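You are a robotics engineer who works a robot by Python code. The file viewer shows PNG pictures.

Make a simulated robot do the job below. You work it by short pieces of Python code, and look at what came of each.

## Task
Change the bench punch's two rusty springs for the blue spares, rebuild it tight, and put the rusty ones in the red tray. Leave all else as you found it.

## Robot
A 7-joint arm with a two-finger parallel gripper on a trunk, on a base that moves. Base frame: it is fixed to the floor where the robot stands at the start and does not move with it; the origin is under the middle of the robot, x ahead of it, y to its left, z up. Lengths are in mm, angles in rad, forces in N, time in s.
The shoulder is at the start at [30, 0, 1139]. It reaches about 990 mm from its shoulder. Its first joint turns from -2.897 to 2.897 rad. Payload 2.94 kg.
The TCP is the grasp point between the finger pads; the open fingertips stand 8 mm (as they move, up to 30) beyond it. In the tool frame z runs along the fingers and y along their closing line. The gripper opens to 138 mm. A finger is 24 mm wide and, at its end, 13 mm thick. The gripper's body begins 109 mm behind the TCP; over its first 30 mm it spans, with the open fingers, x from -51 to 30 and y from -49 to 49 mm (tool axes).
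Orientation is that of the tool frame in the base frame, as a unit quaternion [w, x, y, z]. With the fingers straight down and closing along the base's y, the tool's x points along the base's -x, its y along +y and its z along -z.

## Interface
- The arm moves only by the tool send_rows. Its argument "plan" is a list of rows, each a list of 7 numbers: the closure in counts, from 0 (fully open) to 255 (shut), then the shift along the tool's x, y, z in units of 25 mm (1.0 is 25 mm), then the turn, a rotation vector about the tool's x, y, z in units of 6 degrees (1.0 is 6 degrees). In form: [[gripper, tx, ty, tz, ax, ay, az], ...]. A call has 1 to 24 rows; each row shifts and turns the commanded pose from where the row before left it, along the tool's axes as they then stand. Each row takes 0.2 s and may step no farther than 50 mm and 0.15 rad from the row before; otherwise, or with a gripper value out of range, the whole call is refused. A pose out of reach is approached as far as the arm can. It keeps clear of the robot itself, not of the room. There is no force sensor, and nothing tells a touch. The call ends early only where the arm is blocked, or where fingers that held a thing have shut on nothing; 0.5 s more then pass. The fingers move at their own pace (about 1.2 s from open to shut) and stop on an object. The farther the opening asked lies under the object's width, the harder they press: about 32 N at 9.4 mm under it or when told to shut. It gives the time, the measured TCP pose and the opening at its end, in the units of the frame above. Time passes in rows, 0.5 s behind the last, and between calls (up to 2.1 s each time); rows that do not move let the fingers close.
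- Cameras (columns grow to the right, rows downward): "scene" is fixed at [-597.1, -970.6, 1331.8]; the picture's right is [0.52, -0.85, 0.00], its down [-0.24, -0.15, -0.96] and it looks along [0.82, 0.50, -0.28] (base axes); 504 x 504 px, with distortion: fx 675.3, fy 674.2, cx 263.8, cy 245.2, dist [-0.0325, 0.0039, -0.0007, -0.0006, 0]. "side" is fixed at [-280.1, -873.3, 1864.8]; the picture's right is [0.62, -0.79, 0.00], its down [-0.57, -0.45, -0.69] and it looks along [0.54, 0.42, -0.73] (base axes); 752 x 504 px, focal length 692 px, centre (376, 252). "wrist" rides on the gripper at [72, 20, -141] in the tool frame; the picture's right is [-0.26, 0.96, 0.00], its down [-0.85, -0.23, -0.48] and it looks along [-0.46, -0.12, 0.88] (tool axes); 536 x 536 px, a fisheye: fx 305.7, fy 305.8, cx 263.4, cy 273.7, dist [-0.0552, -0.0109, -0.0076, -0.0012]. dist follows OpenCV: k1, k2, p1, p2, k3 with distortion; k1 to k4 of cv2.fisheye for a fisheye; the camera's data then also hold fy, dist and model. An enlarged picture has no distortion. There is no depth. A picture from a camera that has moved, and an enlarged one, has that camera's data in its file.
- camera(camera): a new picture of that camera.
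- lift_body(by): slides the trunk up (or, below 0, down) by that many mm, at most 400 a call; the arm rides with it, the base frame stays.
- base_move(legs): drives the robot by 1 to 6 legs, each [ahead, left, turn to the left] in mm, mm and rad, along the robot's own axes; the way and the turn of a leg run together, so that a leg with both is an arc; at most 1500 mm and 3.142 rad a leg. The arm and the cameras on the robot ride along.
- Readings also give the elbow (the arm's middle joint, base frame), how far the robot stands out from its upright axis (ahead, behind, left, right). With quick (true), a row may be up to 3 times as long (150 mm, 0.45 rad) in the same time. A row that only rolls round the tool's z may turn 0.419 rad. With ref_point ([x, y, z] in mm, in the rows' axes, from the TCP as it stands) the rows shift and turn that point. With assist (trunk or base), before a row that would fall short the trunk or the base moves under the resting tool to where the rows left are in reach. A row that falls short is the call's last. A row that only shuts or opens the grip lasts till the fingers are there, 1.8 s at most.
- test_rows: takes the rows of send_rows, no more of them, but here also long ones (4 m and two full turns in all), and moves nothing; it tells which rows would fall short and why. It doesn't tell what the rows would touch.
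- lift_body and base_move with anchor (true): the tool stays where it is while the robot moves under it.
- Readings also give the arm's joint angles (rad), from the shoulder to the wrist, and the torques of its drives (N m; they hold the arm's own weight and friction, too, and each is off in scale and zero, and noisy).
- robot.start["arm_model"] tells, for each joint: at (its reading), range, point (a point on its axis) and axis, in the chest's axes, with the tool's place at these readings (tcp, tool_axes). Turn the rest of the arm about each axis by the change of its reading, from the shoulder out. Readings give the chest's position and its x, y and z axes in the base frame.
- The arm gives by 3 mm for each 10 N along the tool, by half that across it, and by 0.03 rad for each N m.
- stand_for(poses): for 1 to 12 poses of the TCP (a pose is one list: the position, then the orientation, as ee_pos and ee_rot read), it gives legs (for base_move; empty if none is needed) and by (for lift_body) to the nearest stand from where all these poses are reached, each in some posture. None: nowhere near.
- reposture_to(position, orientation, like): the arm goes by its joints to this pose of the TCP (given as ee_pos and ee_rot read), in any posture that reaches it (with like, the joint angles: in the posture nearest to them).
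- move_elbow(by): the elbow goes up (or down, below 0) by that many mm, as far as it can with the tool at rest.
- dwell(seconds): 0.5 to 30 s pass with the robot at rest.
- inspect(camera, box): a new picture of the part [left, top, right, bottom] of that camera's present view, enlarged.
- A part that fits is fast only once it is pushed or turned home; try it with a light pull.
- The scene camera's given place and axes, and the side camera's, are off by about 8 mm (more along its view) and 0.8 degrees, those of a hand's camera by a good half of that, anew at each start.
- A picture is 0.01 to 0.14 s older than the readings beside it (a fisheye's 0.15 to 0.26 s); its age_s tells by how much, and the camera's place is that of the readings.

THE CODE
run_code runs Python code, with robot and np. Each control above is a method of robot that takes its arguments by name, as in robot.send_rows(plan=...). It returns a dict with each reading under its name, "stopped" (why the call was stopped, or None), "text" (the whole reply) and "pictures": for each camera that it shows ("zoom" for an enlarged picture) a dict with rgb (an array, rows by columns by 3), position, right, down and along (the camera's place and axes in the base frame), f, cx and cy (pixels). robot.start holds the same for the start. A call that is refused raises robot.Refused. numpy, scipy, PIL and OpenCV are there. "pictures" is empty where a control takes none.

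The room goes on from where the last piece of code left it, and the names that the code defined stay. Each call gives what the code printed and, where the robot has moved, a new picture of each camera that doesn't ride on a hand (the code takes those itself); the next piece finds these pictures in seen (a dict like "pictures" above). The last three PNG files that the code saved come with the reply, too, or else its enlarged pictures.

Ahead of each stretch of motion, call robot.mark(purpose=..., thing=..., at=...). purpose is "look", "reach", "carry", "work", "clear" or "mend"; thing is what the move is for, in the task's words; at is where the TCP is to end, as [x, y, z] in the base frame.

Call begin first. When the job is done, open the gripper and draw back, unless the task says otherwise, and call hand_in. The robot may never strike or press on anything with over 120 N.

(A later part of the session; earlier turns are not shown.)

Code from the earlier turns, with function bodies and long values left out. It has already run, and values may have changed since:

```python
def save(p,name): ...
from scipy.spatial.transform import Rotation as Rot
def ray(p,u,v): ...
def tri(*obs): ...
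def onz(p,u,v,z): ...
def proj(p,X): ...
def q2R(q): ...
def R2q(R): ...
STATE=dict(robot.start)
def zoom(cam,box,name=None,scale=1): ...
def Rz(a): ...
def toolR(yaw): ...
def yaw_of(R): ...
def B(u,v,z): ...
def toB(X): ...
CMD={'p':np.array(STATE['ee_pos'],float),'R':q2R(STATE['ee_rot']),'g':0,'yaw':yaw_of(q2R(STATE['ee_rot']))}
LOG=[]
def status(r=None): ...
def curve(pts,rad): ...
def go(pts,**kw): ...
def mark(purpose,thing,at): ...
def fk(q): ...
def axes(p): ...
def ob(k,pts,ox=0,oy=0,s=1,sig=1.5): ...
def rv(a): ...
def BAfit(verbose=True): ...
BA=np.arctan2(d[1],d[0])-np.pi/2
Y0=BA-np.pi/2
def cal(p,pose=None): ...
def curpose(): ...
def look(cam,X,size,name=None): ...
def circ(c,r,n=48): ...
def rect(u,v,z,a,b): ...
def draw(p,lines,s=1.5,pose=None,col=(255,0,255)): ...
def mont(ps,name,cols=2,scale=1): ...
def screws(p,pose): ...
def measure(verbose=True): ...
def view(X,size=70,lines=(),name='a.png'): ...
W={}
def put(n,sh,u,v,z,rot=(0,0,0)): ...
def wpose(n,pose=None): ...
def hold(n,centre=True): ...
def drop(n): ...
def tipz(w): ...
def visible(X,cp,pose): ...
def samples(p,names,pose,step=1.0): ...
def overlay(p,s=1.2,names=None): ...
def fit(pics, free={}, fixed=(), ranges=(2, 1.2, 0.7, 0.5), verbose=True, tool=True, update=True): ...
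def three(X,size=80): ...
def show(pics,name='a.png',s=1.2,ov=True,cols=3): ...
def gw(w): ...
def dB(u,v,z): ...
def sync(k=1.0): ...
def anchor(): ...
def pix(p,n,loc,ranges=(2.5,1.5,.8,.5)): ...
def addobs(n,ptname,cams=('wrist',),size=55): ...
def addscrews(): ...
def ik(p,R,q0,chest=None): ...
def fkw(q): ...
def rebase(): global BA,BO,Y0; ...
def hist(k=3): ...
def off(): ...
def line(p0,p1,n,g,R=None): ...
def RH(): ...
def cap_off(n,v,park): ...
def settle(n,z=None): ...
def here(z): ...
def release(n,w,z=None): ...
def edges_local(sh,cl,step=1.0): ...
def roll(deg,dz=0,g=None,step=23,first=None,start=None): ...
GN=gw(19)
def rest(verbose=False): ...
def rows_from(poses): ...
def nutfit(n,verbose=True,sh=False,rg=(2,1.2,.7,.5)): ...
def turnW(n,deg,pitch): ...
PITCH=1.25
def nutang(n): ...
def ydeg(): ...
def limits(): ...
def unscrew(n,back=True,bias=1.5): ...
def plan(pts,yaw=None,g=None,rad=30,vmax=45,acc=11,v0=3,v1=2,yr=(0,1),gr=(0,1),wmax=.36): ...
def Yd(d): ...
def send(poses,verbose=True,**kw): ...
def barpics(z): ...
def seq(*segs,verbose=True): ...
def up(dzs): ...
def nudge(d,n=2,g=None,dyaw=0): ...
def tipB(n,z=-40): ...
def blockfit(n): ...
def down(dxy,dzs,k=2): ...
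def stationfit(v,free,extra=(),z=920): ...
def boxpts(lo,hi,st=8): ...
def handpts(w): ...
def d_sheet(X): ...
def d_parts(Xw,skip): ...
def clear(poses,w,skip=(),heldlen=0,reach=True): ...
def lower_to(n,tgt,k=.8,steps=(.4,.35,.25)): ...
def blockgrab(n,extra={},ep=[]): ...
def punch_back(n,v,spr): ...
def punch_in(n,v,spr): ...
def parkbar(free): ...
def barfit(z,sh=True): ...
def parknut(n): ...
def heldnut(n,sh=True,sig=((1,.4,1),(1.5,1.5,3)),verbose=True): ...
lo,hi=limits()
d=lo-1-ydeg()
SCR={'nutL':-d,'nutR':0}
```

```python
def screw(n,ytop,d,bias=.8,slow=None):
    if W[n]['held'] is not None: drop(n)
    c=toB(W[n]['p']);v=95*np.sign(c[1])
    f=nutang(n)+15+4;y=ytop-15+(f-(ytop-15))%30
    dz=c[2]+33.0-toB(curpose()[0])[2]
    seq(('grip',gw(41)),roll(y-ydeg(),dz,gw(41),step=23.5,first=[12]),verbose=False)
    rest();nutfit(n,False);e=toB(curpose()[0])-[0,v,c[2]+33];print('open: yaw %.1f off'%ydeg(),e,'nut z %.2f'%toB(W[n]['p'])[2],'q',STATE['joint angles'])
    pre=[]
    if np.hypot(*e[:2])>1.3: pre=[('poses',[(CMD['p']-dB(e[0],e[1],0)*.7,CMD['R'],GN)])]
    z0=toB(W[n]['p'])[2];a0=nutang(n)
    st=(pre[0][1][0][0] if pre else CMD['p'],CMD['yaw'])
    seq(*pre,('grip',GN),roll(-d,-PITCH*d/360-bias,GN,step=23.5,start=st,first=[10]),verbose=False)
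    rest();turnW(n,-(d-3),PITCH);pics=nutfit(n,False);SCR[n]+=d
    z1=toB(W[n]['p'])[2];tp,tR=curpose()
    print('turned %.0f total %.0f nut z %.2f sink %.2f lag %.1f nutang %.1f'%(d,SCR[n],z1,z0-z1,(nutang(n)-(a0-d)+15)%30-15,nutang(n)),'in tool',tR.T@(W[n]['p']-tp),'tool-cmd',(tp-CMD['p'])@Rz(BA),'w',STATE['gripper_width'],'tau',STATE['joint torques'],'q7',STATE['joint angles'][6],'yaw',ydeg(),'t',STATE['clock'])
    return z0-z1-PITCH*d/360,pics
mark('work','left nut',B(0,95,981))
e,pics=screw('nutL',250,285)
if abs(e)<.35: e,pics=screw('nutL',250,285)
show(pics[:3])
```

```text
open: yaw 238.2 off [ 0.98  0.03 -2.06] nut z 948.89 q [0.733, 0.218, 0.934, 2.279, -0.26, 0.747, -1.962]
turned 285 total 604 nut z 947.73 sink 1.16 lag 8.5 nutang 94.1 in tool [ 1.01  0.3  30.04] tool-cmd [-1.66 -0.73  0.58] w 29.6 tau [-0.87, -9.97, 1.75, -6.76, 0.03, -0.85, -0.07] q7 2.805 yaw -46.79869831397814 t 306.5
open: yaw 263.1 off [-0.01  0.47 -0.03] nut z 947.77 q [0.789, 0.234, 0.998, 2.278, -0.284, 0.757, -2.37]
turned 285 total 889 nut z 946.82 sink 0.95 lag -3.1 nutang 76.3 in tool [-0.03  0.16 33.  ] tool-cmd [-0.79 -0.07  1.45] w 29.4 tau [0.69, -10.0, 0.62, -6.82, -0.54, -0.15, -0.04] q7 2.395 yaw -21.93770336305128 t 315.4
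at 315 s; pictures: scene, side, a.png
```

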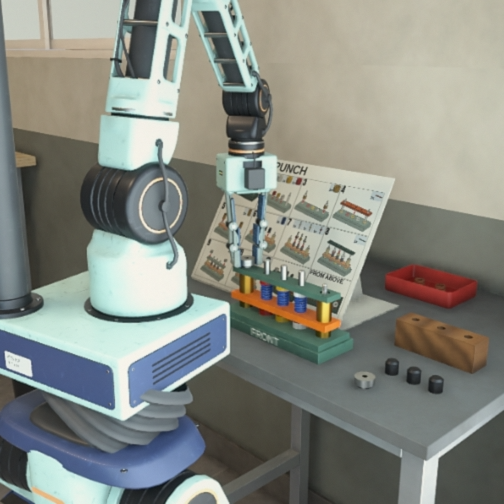

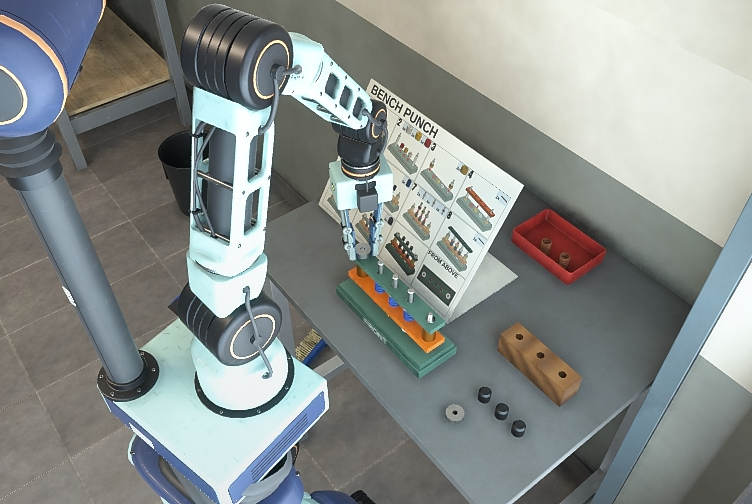

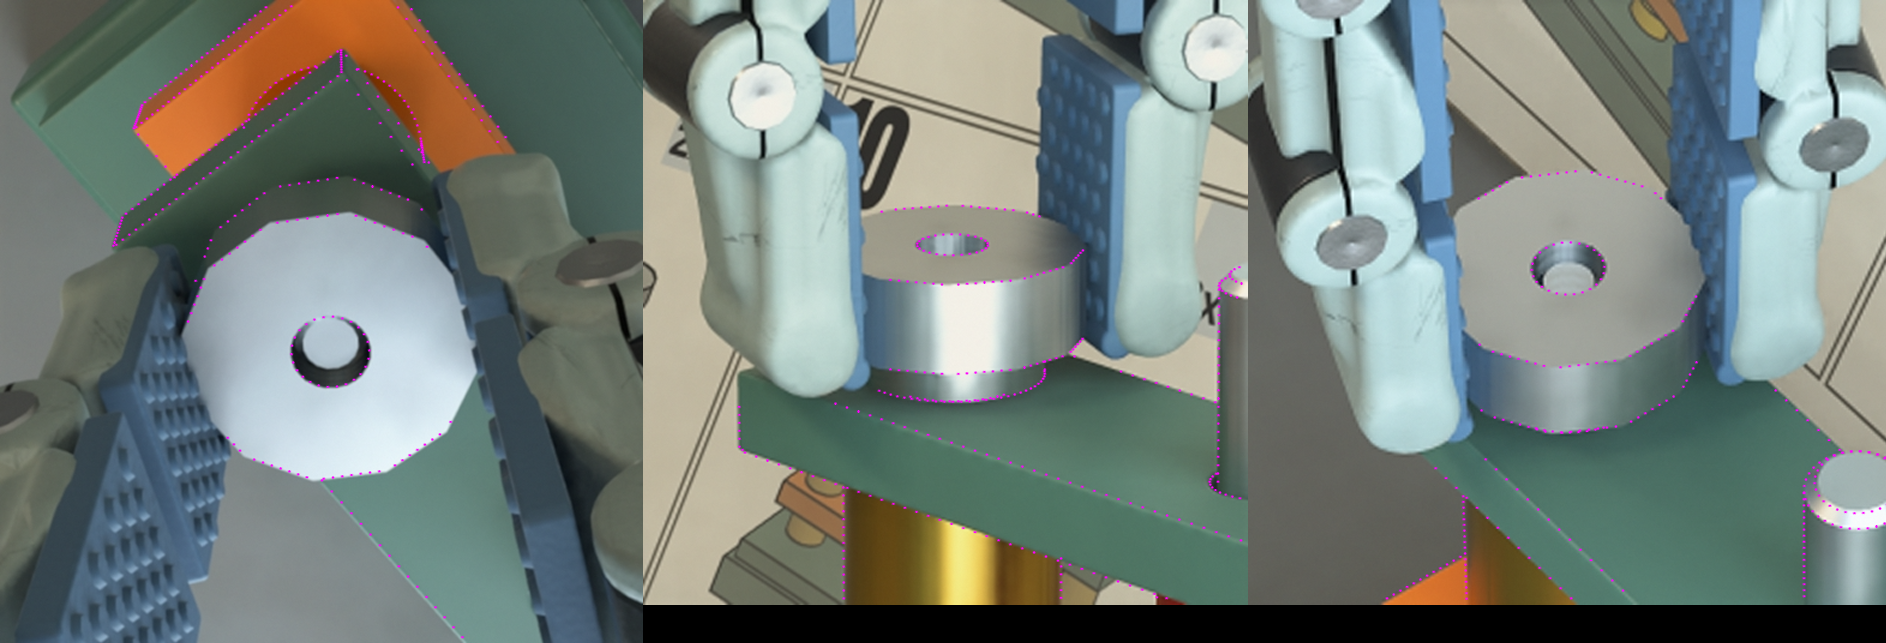

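```python
mark('work','left nut',B(0,95,979))
e,pics=screw('nutL',250,180,bias=.3)
show(pics[:3])
```

```text
open: yaw 245.3 off [-0.22  0.74 -0.81] nut z 946.90 q [0.745, 0.22, 0.948, 2.283, -0.262, 0.745, -2.084]
turned 180 total 1069 nut z 946.10 sink 0.81 lag -1.1 nutang 74.4 in tool [ 0.42  0.14 32.13] tool-cmd [-0.37 -0.33  0.78] w 29.6 tau [-0.85, -9.58, 2.07, -5.74, 0.05, -0.13, -0.13] q7 0.894 yaw 65.32667382550513 t 322.8
at 323 s; pictures: scene, side, a.png
```

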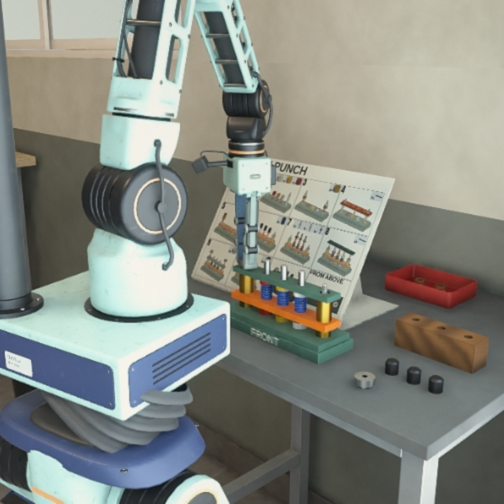

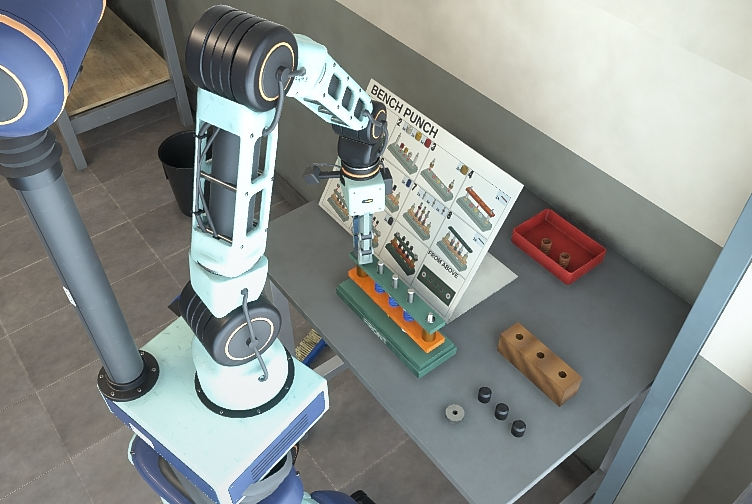

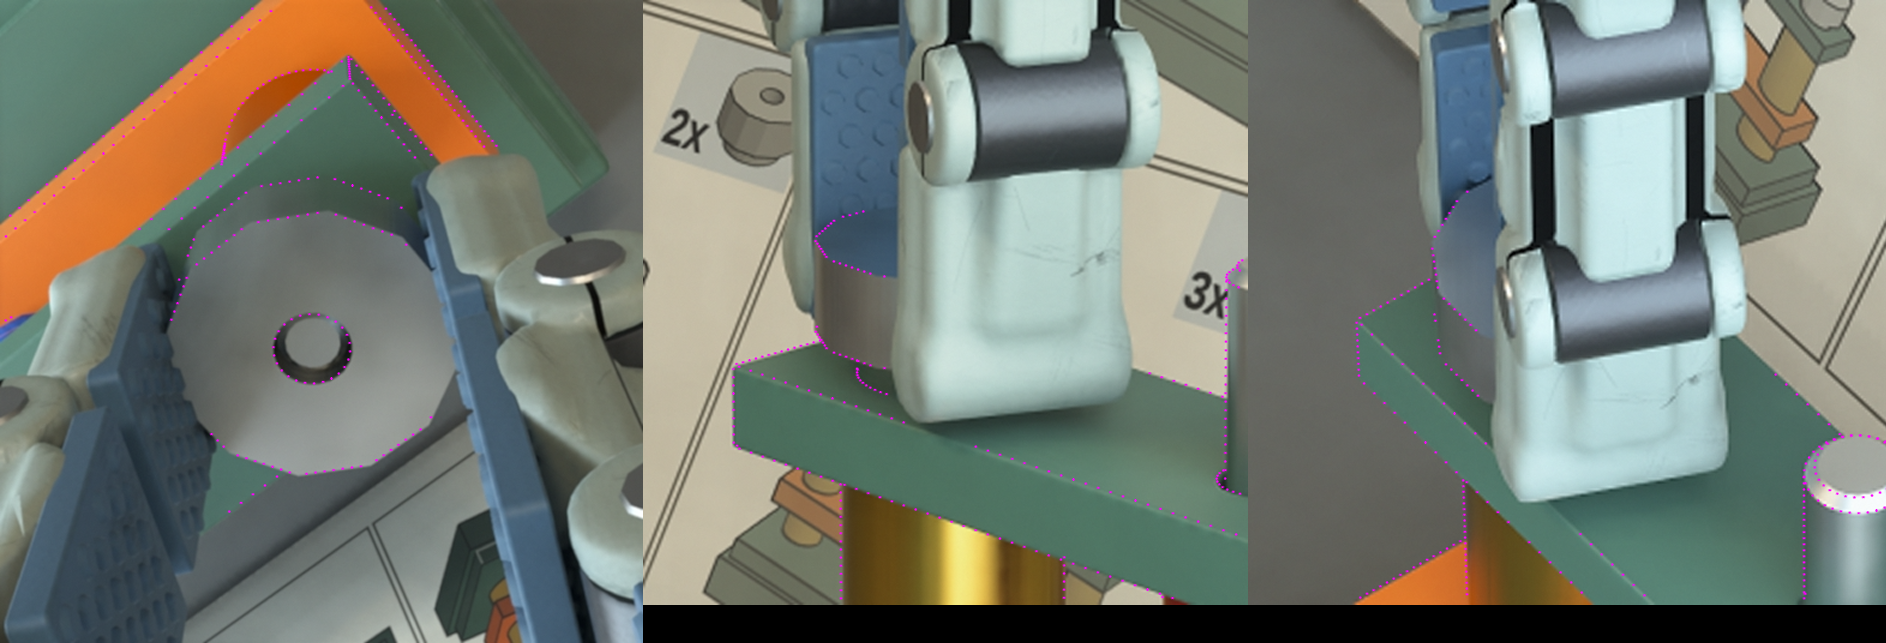

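```python
def tighten(n,d,rows=3,g=None):
    g=GN if g is None else g
    a0=nutang(n)
    r=seq(nudge((0,0,0),rows,g,-d),verbose=False); t1=r['joint torques'][6]
    rest()
    best=None;R0n=W[n]['R'].copy();p0=W[n]['p'].copy();out=[]
    for guess in (0,-d/2,-d):
        W[n]['R']=R0n@Rz(np.radians(guess));W[n]['p']=p0.copy();pics=nutfit(n,False);out.append(round(nutang(n)-a0,1))
    SCR[n]+=d;tp,tR=curpose()
    print('cmd %.0f nut moved'%-d,out,'nutang %.1f z %.2f'%(nutang(n),toB(W[n]['p'])[2]),'tau7',t1,STATE['joint torques'][6],'tool lag %.2f'%np.degrees(Rot.from_matrix(tR@CMD['R'].T).as_rotvec()[2]),'w',STATE['gripper_width'],'yaw %.1f'%ydeg(),'total',SCR[n])
    return pics
pics=tighten('nutL',20); show(pics[:3])
```

```text
cmd -20 nut moved [np.float64(6.8), np.float64(-17.2), np.float64(-20.6)] nutang 53.8 z 946.16 tau7 0.02 -0.02 tool lag 0.13 w 29.6 yaw 45.3 total 1089.1634636361462
at 324 s; pictures: scene, side, a.png
```

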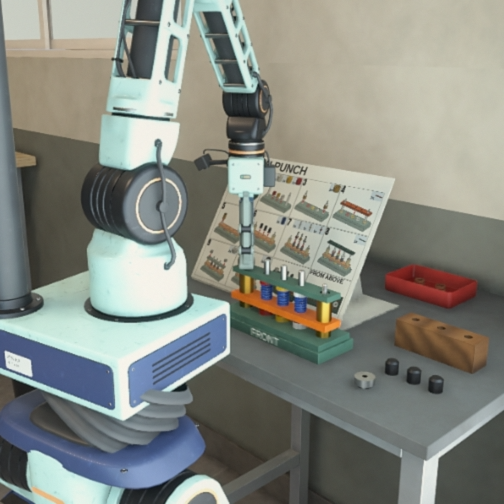

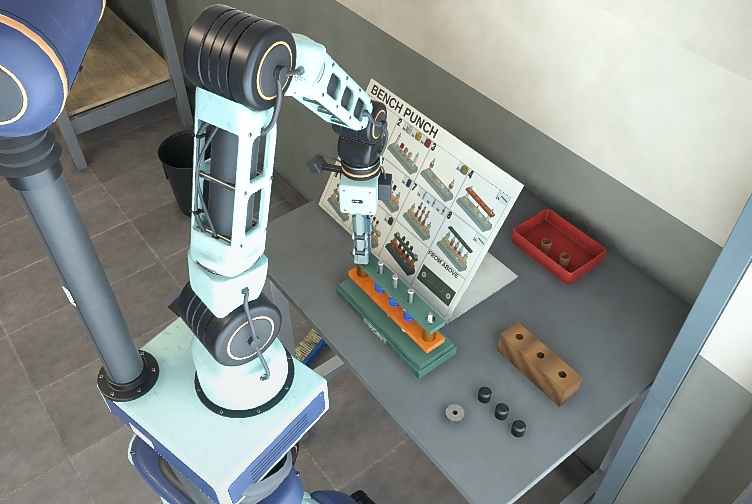

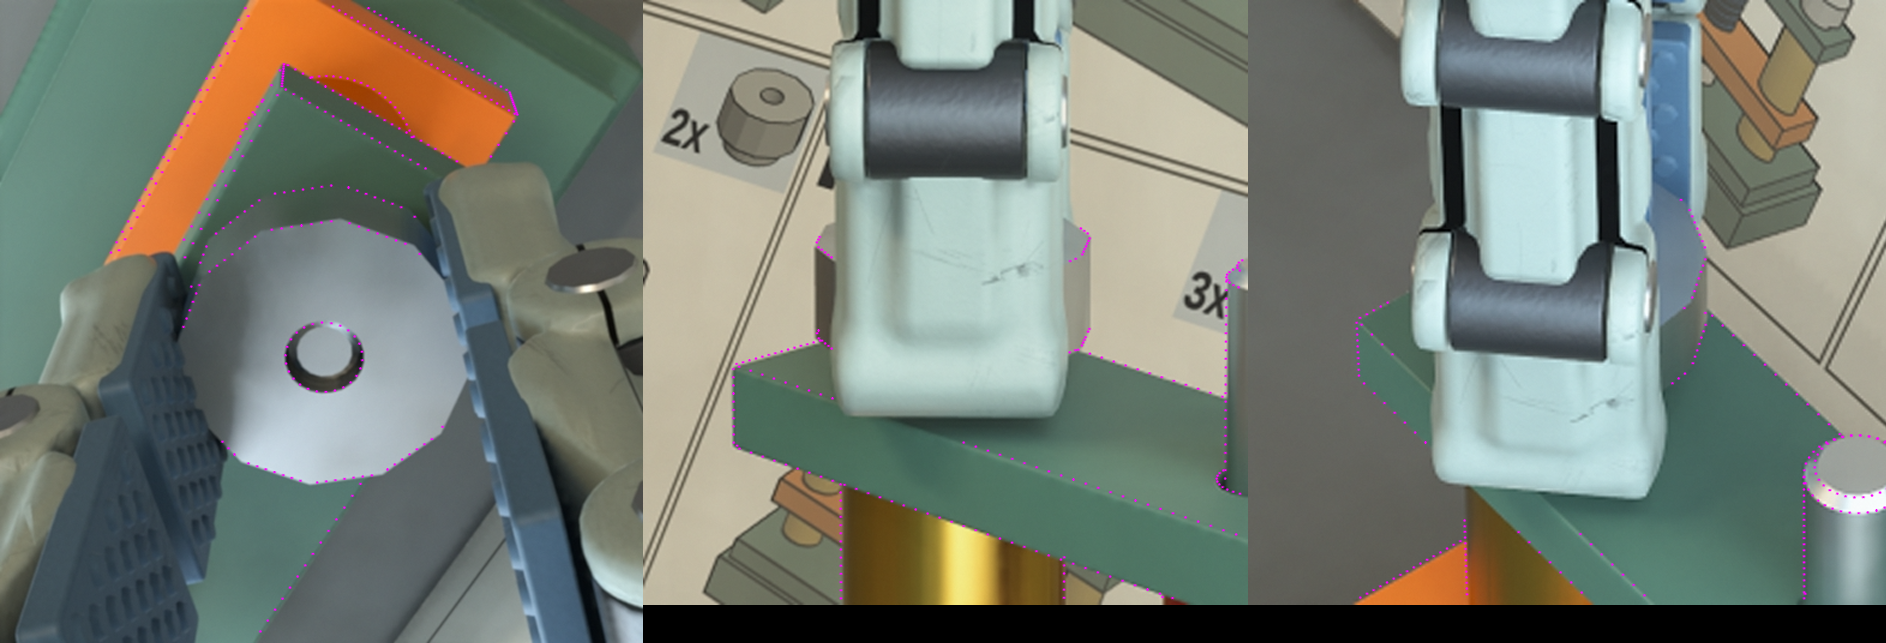

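```python
pics=tighten('nutL',22); show(pics[:3])
```

```text
cmd -22 nut moved [np.float64(6.6), np.float64(-17.1), np.float64(-21.6)] nutang 32.2 z 946.07 tau7 0.23 0.29 tool lag 0.24 w 29.6 yaw 23.3 total 1111.1634636361462
at 326 s; pictures: scene, side, a.png
```

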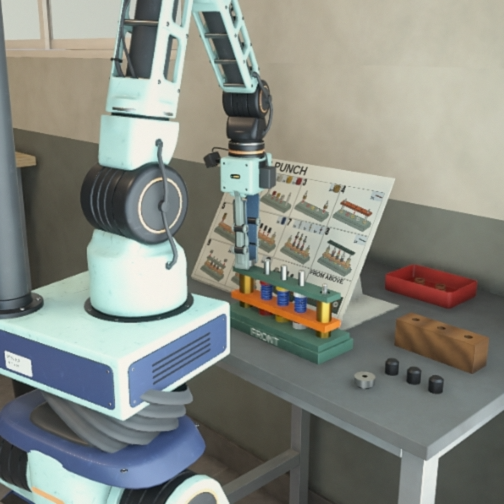

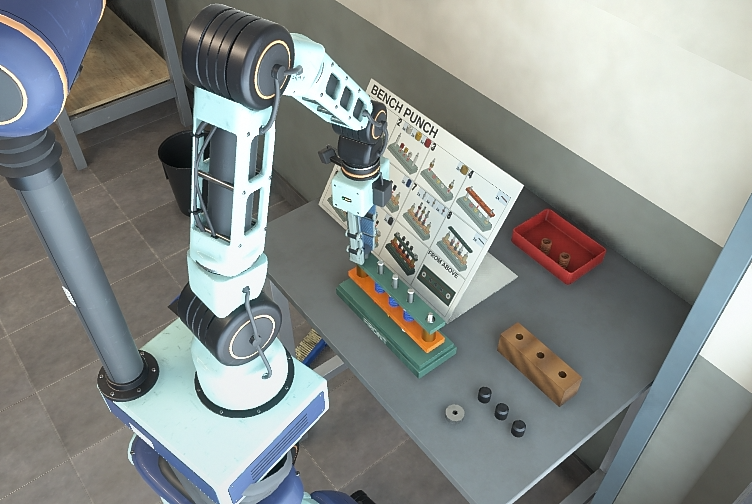

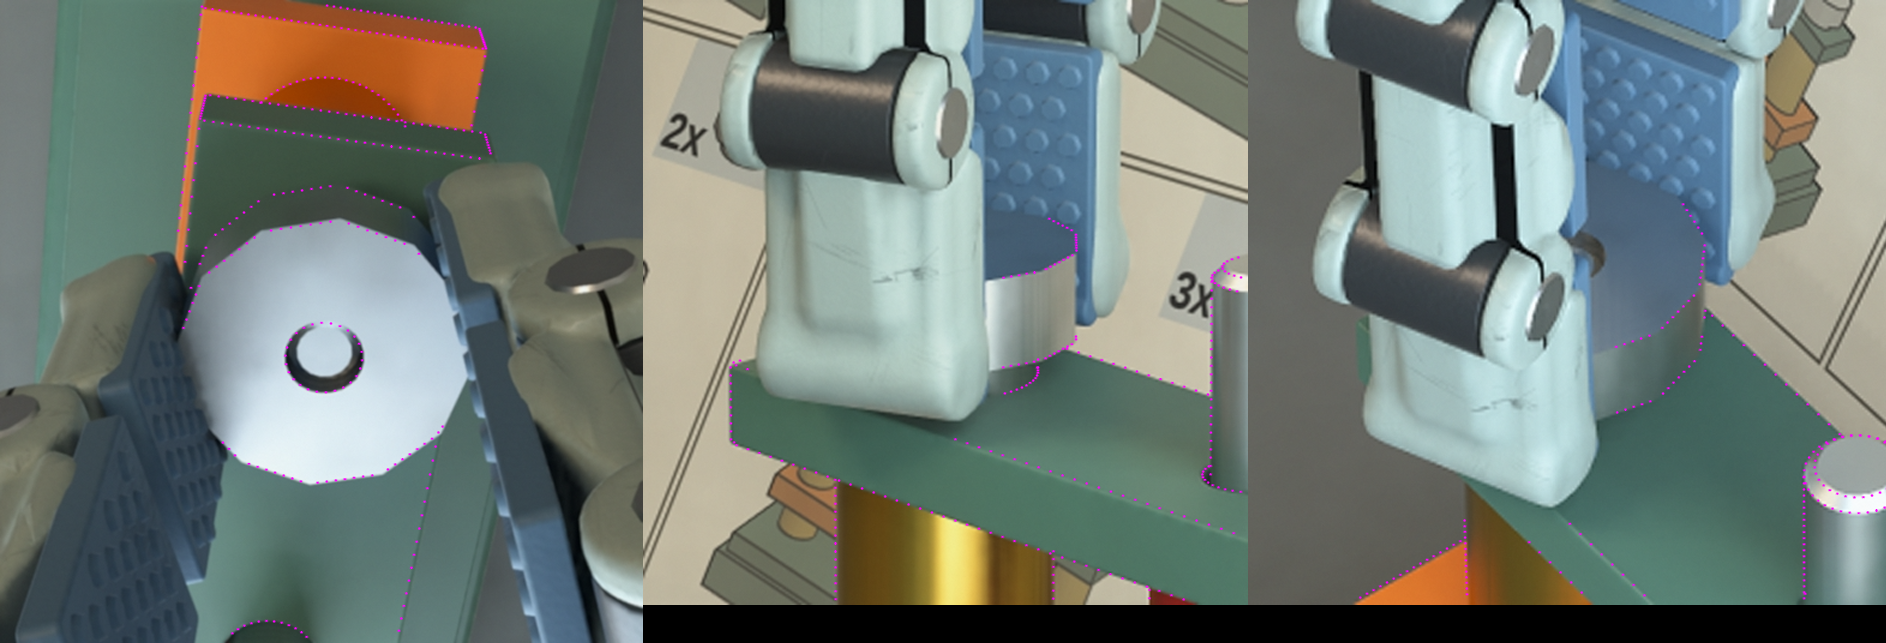

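```python
for i,(c,r) in enumerate(LOG):
    if c['g']==GN and r['clock']<150:
        R=q2R(r['ee_rot']); lag=np.degrees(Rot.from_matrix(R@c['R'].T).as_rotvec()[2])
        print(i,r['clock'],'yaw %.1f'%np.degrees((yaw_of(c['R'])-Y0+np.pi)%(2*np.pi)-np.pi),'lag %.2f'%lag,'tau7',r['joint torques'][6],'w',r['gripper_width'],toB(r['ee_pos']))
```

```text
16 46.2 yaw 14.9 lag -0.05 tau7 -0.18 w 29.4 [ -1.71 -91.22 978.02]
19 51.9 yaw -110.8 lag 0.23 tau7 -0.11 w 29.8 [  1.64 -95.24 979.22]
21 60.8 yaw -113.3 lag 0.18 tau7 -0.07 w 32.0 [  0.23 -95.38 980.22]
23 70.0 yaw -114.1 lag 0.13 tau7 -0.05 w 30.4 [  1.16 -94.94 981.62]
25 79.4 yaw -112.9 lag -0.28 tau7 -0.02 w 29.7 [  0.62 -95.28 985.62]
26 80.4 yaw -112.9 lag -0.28 tau7 -0.11 w 29.7 [   0.31  -94.84 1000.42]
27 85.0 yaw 110.0 lag -0.05 tau7 -0.13 w 29.7 [ -46.11 -219.36  874.42]
31 97.0 yaw -75.8 lag 0.16 tau7 -0.05 w 31.9 [  0.89  94.94 981.22]
33 106.0 yaw -77.3 lag 0.36 tau7 -0.12 w 31.5 [ -0.37  95.04 979.82]
35 115.5 yaw -77.3 lag 0.16 tau7 -0.07 w 30.0 [  1.19  96.66 981.82]
37 123.4 yaw 133.3 lag -0.00 tau7 -0.04 w 29.8 [ -0.01  94.82 985.32]
38 124.6 yaw 133.3 lag -0.00 tau7 -0.15 w 29.8 [   0.67   94.58 1000.02]
39 128.1 yaw 45.0 lag -0.06 tau7 -0.13 w 29.8 [ 15.69 185.46 873.92]
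at 326 s; pictures: none, as the robot has not moved
```

```python
pics=tighten('nutL',14); show(pics[:3])
```

```text
cmd -14 nut moved [np.float64(-4.1), np.float64(-12.1), np.float64(-13.1)] nutang 19.0 z 946.03 tau7 0.56 0.38 tool lag 1.16 w 29.6 yaw 9.3 total 1125.1634636361462
at 327 s; pictures: scene, side, a.png
```

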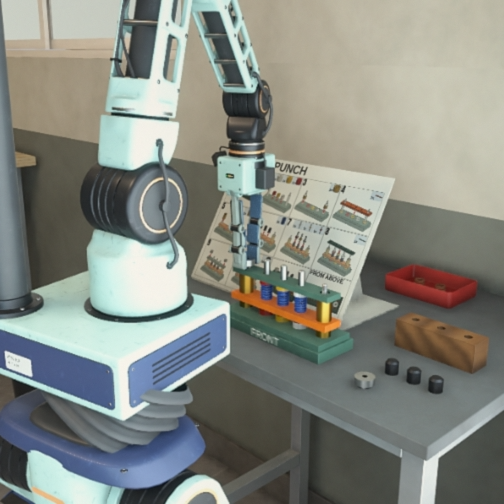

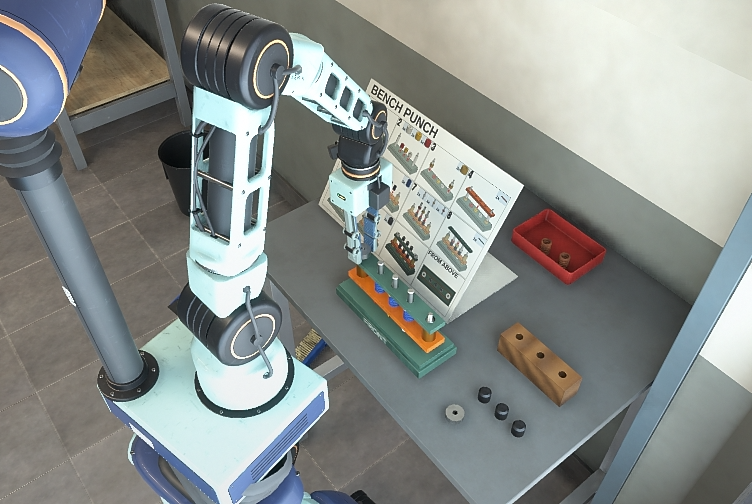

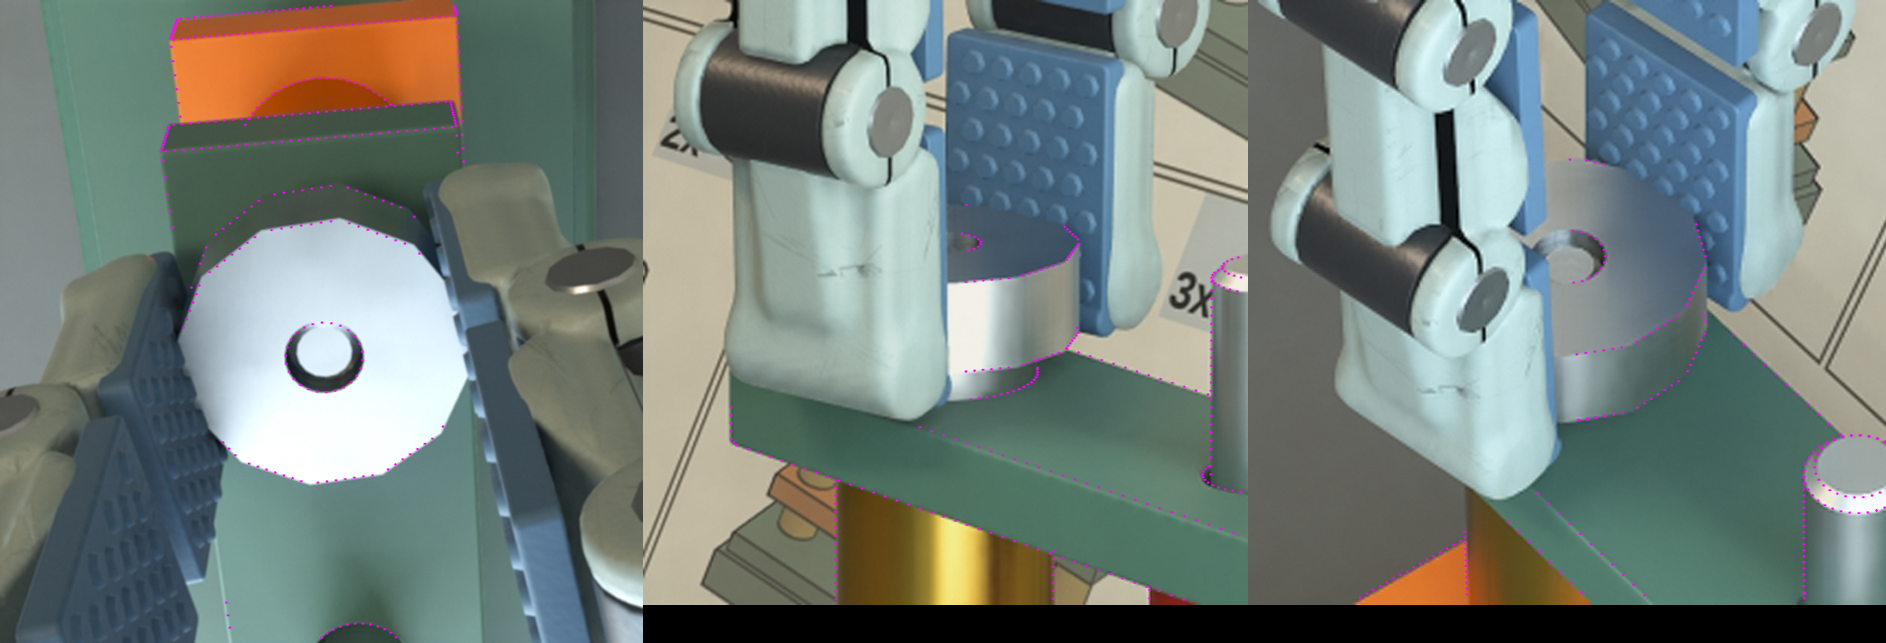

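```python
pics=tighten('nutL',14); show(pics[:3]+[look('scene',B(0,0,890),300),look('side',B(0,0,890),300)])
```

```text
cmd -14 nut moved [np.float64(-6.4), np.float64(-7.4), np.float64(-8.4)] nutang 10.6 z 946.02 tau7 0.42 0.39 tool lag 0.71 w 30.6 yaw -4.7 total 1139.1634636361462
at 329 s; pictures: scene, side, a.png
```

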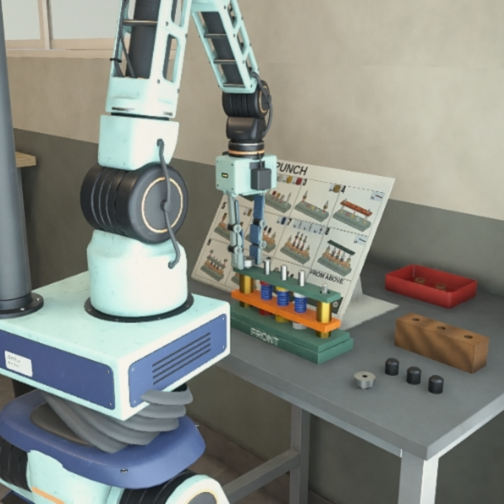

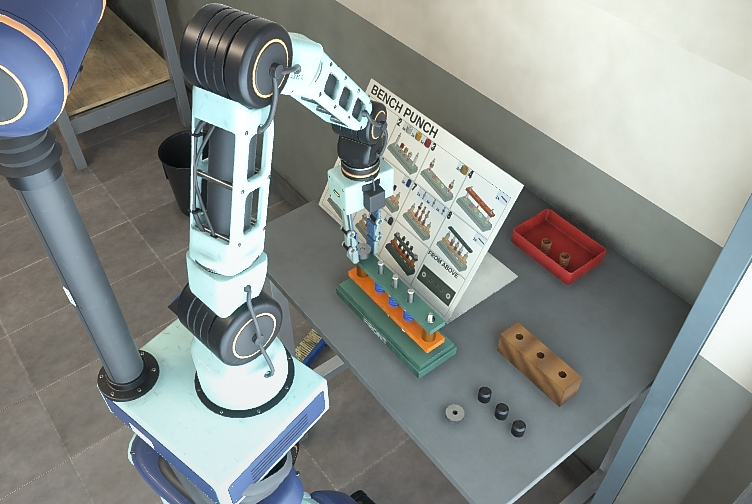

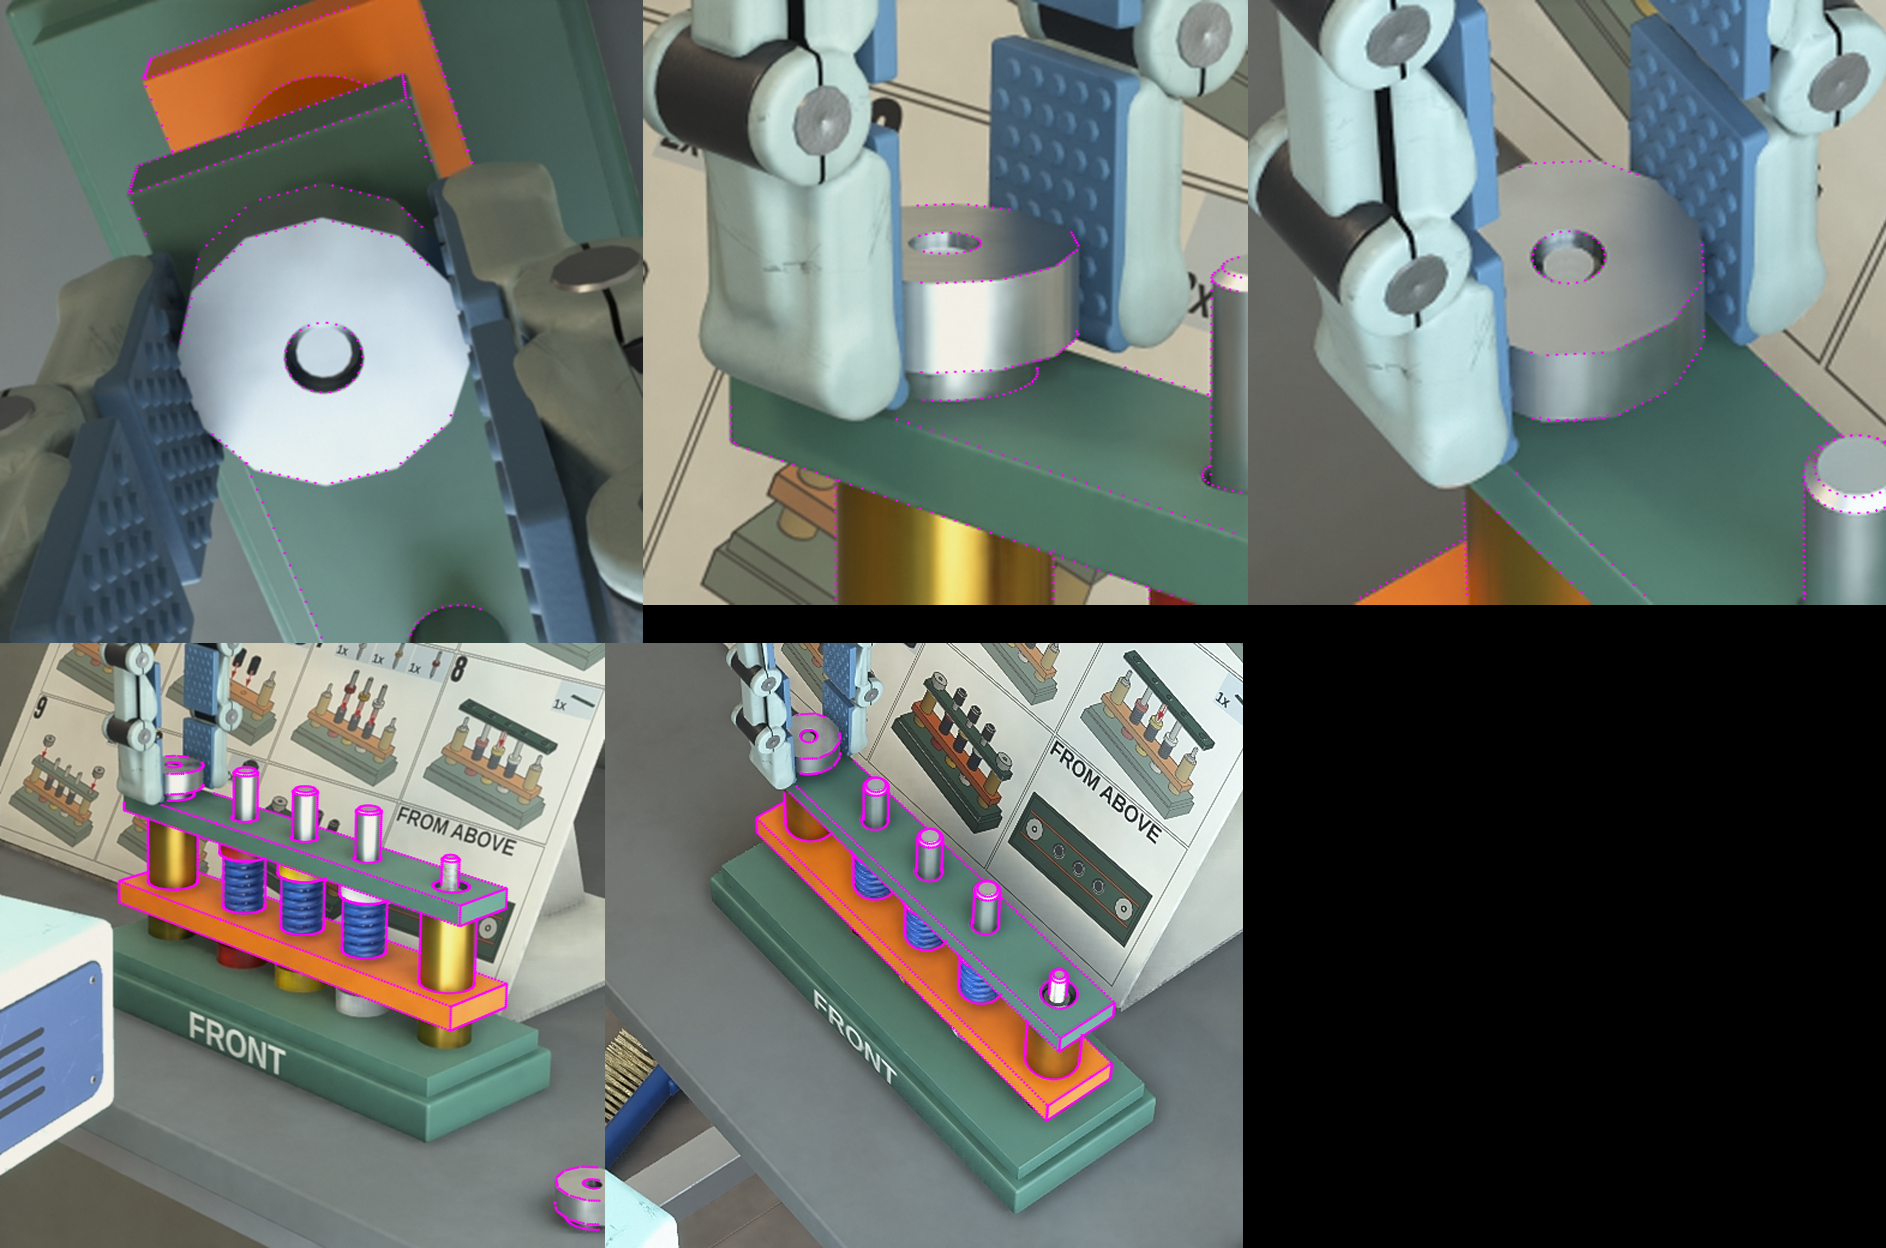

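```python
pics=tighten('nutL',12,rows=2); show(pics[:3])
```

```text
cmd -12 nut moved [np.float64(0.6), np.float64(-0.2), np.float64(-6.9)] nutang 3.7 z 945.98 tau7 0.24 0.08 tool lag 0.47 w 32.1 yaw -16.7 total 1151.1634636361462
at 330 s; pictures: scene, side, a.png
```

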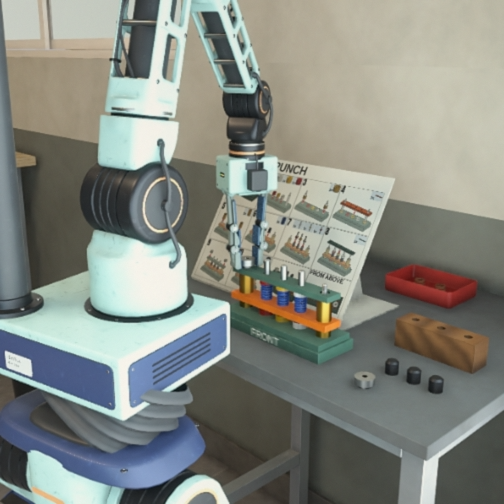

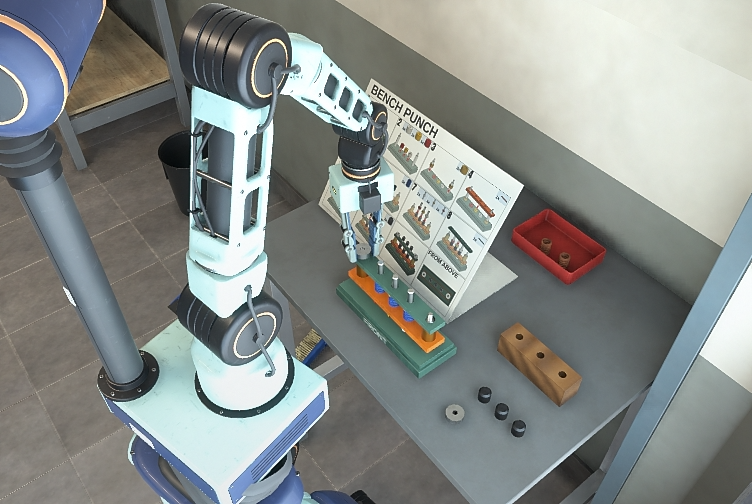

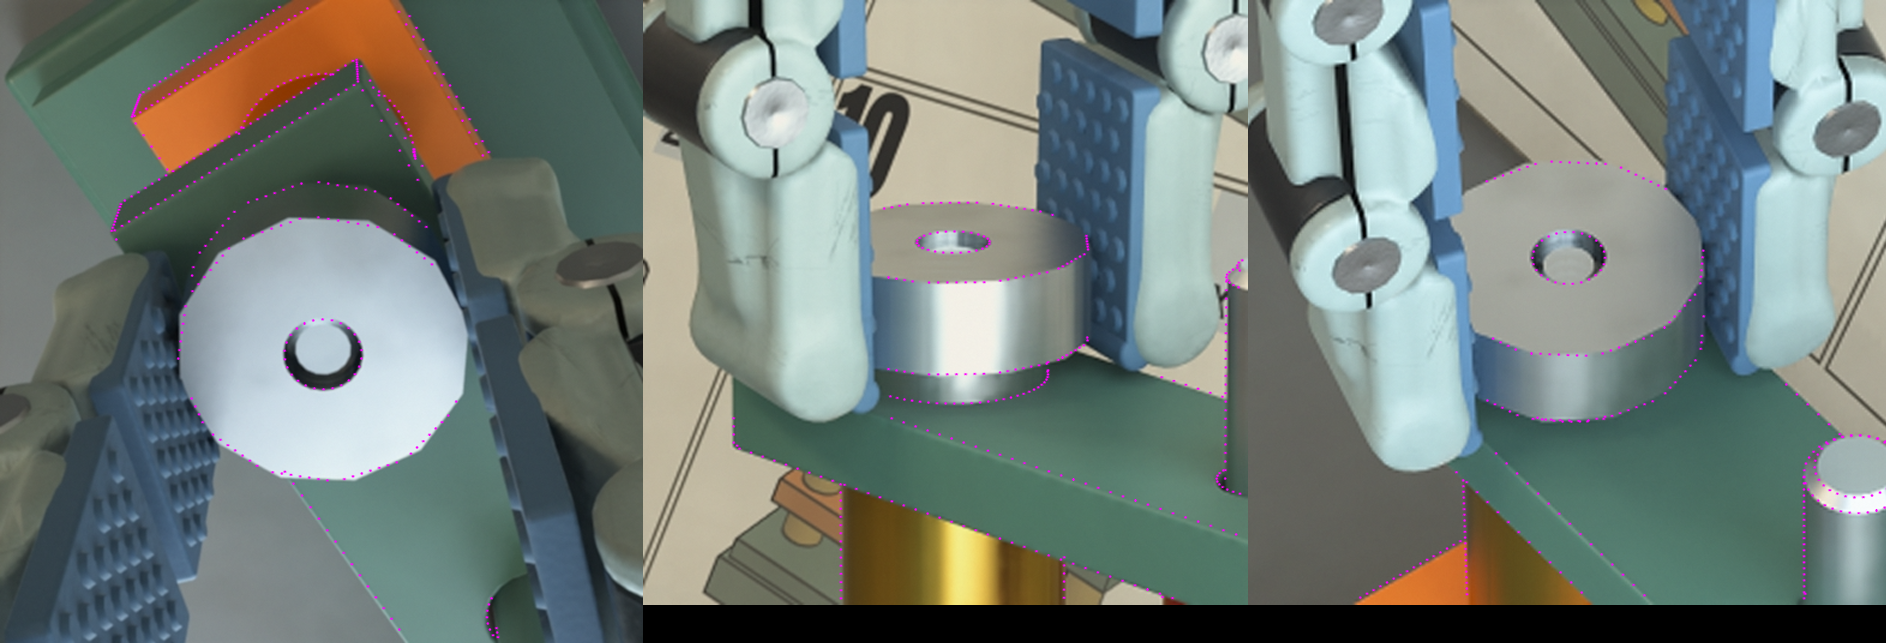

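```python
W['nutL']['R']=W['nutL']['R']@Rz(np.radians(7)); nutfit('nutL')
c=W['nutR']['p']+[0,0,10]
pics=[look('scene',c,80),look('side',c,80)]
fit(pics,free={'nutR':((.4,.4,.05),(.01,.01,3))},fixed=[]); 
f=nutang('nutR')+15+4; y=125+(f-125)%30; print(f,y)
b=toB(W['nutR']['p'])
ps,yy=plan([here(1032),B(b[0],b[1],1032),B(b[0],b[1],878)],rad=[22,70],yaw=Yd(y),yr=(.1,.85),g=gw(48),gr=(.15,1))
clear(ps,48,skip=('nutL','nutR'))
```

```text
tool [ -0.5   94.03 977.24] vs cmd [-1.08 -1.04 -0.2 ] rot vs cmd [0.12 0.07 0.47] screws 5 sd [0.06 0.04 0.07]
   nutL [ -0.12  94.81 945.99] rot [ 0.07  0.07 11.26] in tool [ 0.79  0.2  31.25] sd [0.06 0.05 0.05]
  tool [ -0.4   93.92 977.31] vs cmd [-0.98 -1.16 -0.13] rot vs cmd [0.09 0.01 0.49] screws 5 sd [0.31 0.25 0.1 ]
   nutR [ -46.46 -219.5   840.03] rot [   0.      0.   -151.66] in tool [-314.03   43.23  136.82] sd [0.07 0.05 0.04]
-132.65736891861278 137.34263108138725
  rows 27 hand-sheet 82 arm-sheet 213 parts (9.7, 'bar') q end [ 1.06  0.39  0.22  2.37 -0.22  0.4  -1.23]
   every row is in reach
at 330 s; pictures: scene, side, 1244_zoom.png, 1245_zoom.png, 1246_zoom.png
```

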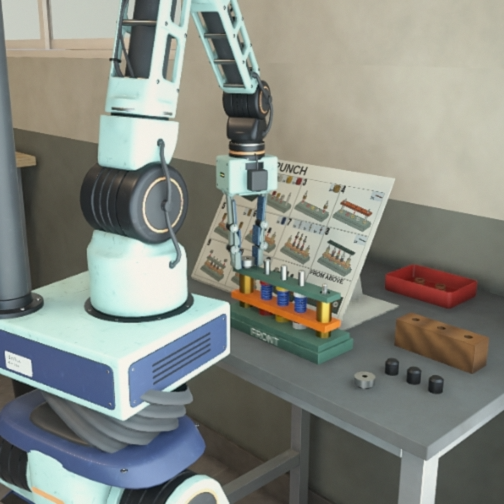

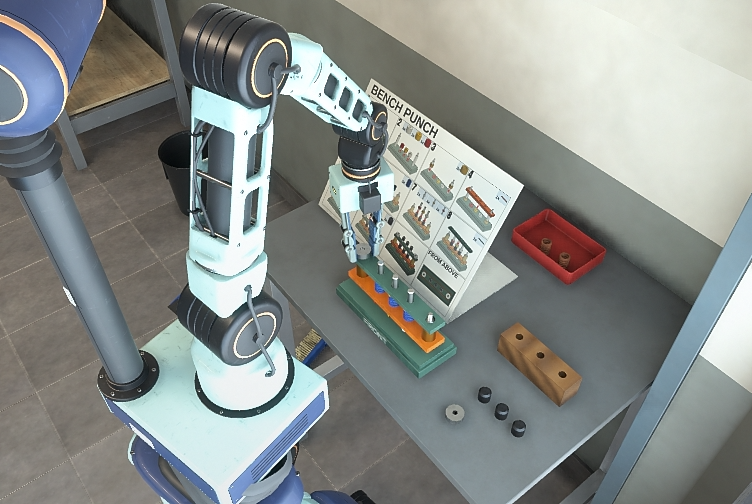

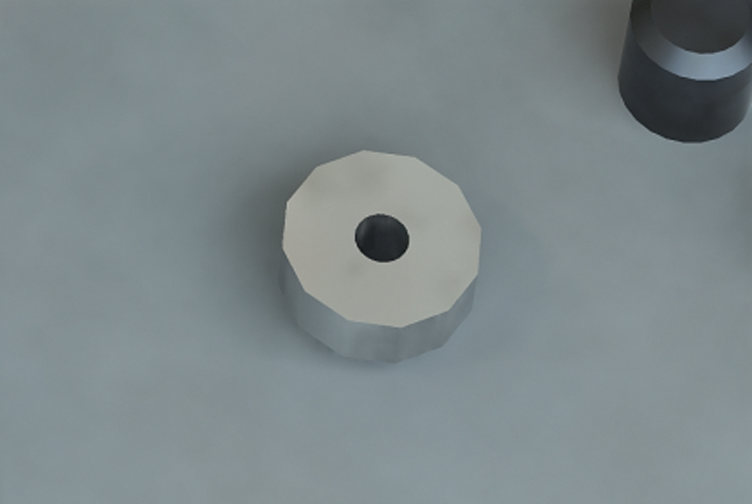

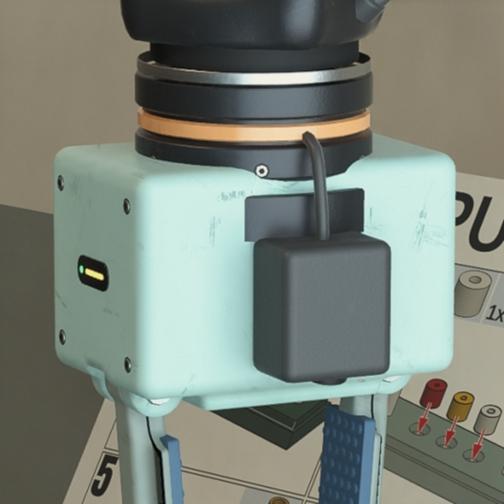

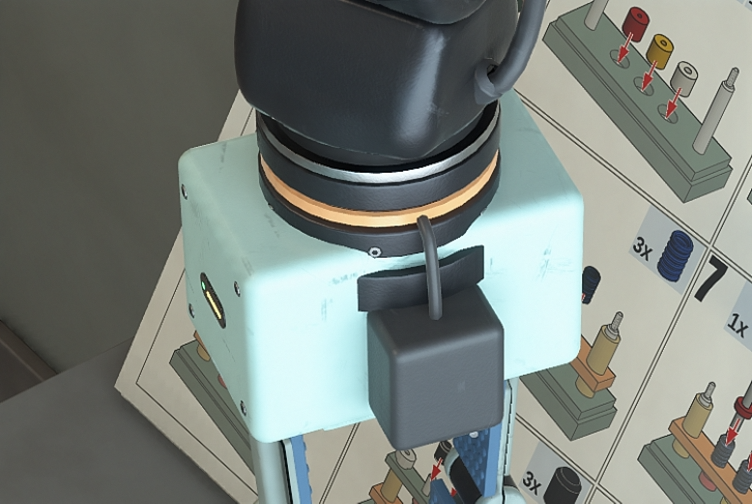

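```python
kw=dict(rad=[22,70],yaw=Yd(y),yr=(.08,.9),g=gw(48),gr=(.15,1),acc=14,vmax=48)
pts=[here(1032),B(b[0],b[1],1032),B(b[0],b[1],878)]
ps,yy=plan(pts,**kw); print(len(ps))
Hh=handpts(48); dm=min(d_parts(p+Hh@R.T,('nutR',)) for p,R,g in ps[4:]); print(dm)
assert dm[0]>8 and len(ps)<=24
mark('clear','left nut',CMD['p']); seq(('grip',gw(42)),verbose=False)
mark('reach','right nut',B(b[0],b[1],872.6))
go(pts,**kw); rest()
pics=parknut('nutR'); show(pics[:3])
```

```text
25
(21.2, 'capW')
Traceback (most recent call last):
  File "code94", line 5, in <module>
    assert dm[0]>8 and len(ps)<=24
           ^^^^^^^^^^^^^^^^^^^^^^^
AssertionError
at 330 s; pictures: none, as the robot has not moved
```

```python
kw.update(acc=15,vmax=49,v0=4,rad=[25,75])
ps,yy=plan(pts,**kw); print(len(ps))
dm=min(d_parts(p+Hh@R.T,('nutR',)) for p,R,g in ps[4:]); print(dm)
assert dm[0]>8 and len(ps)<=24
mark('clear','left nut',CMD['p']); seq(('grip',gw(42)),verbose=False)
mark('reach','right nut',B(b[0],b[1],872.6))
go(pts,**kw); rest()
pics=parknut('nutR'); show(pics[:3])
```

```text
24
(21.2, 'capW')
t 335.7 B [ -46.87 -220.06  880.62] err [-0.41 -0.55  2.62] yaw-Y0 137.48 tilt [-0.02  0.26] w 48.7 g 165 stop None
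   q [0.702, 0.379, -0.178, 2.37, 0.175, 0.407, -1.613] tau [-0.41, -12.01, 1.35, -4.02, 0.08, -0.14, -0.11] chest [23.3, -352.5, 1138.9]
  tool [ -46.47 -220.34  880.4 ] vs cmd [-0.01 -0.84  2.4 ] rot vs cmd [0.17 0.04 0.04] screws 0 sd [0.12 0.08 0.21]
   nutR [ -46.44 -219.49  839.97] rot [   0.      0.   -151.61] in tool [-0.57  0.46 40.43] sd [0.08 0.05 0.04]
at 336 s; pictures: scene, side, a.png
```

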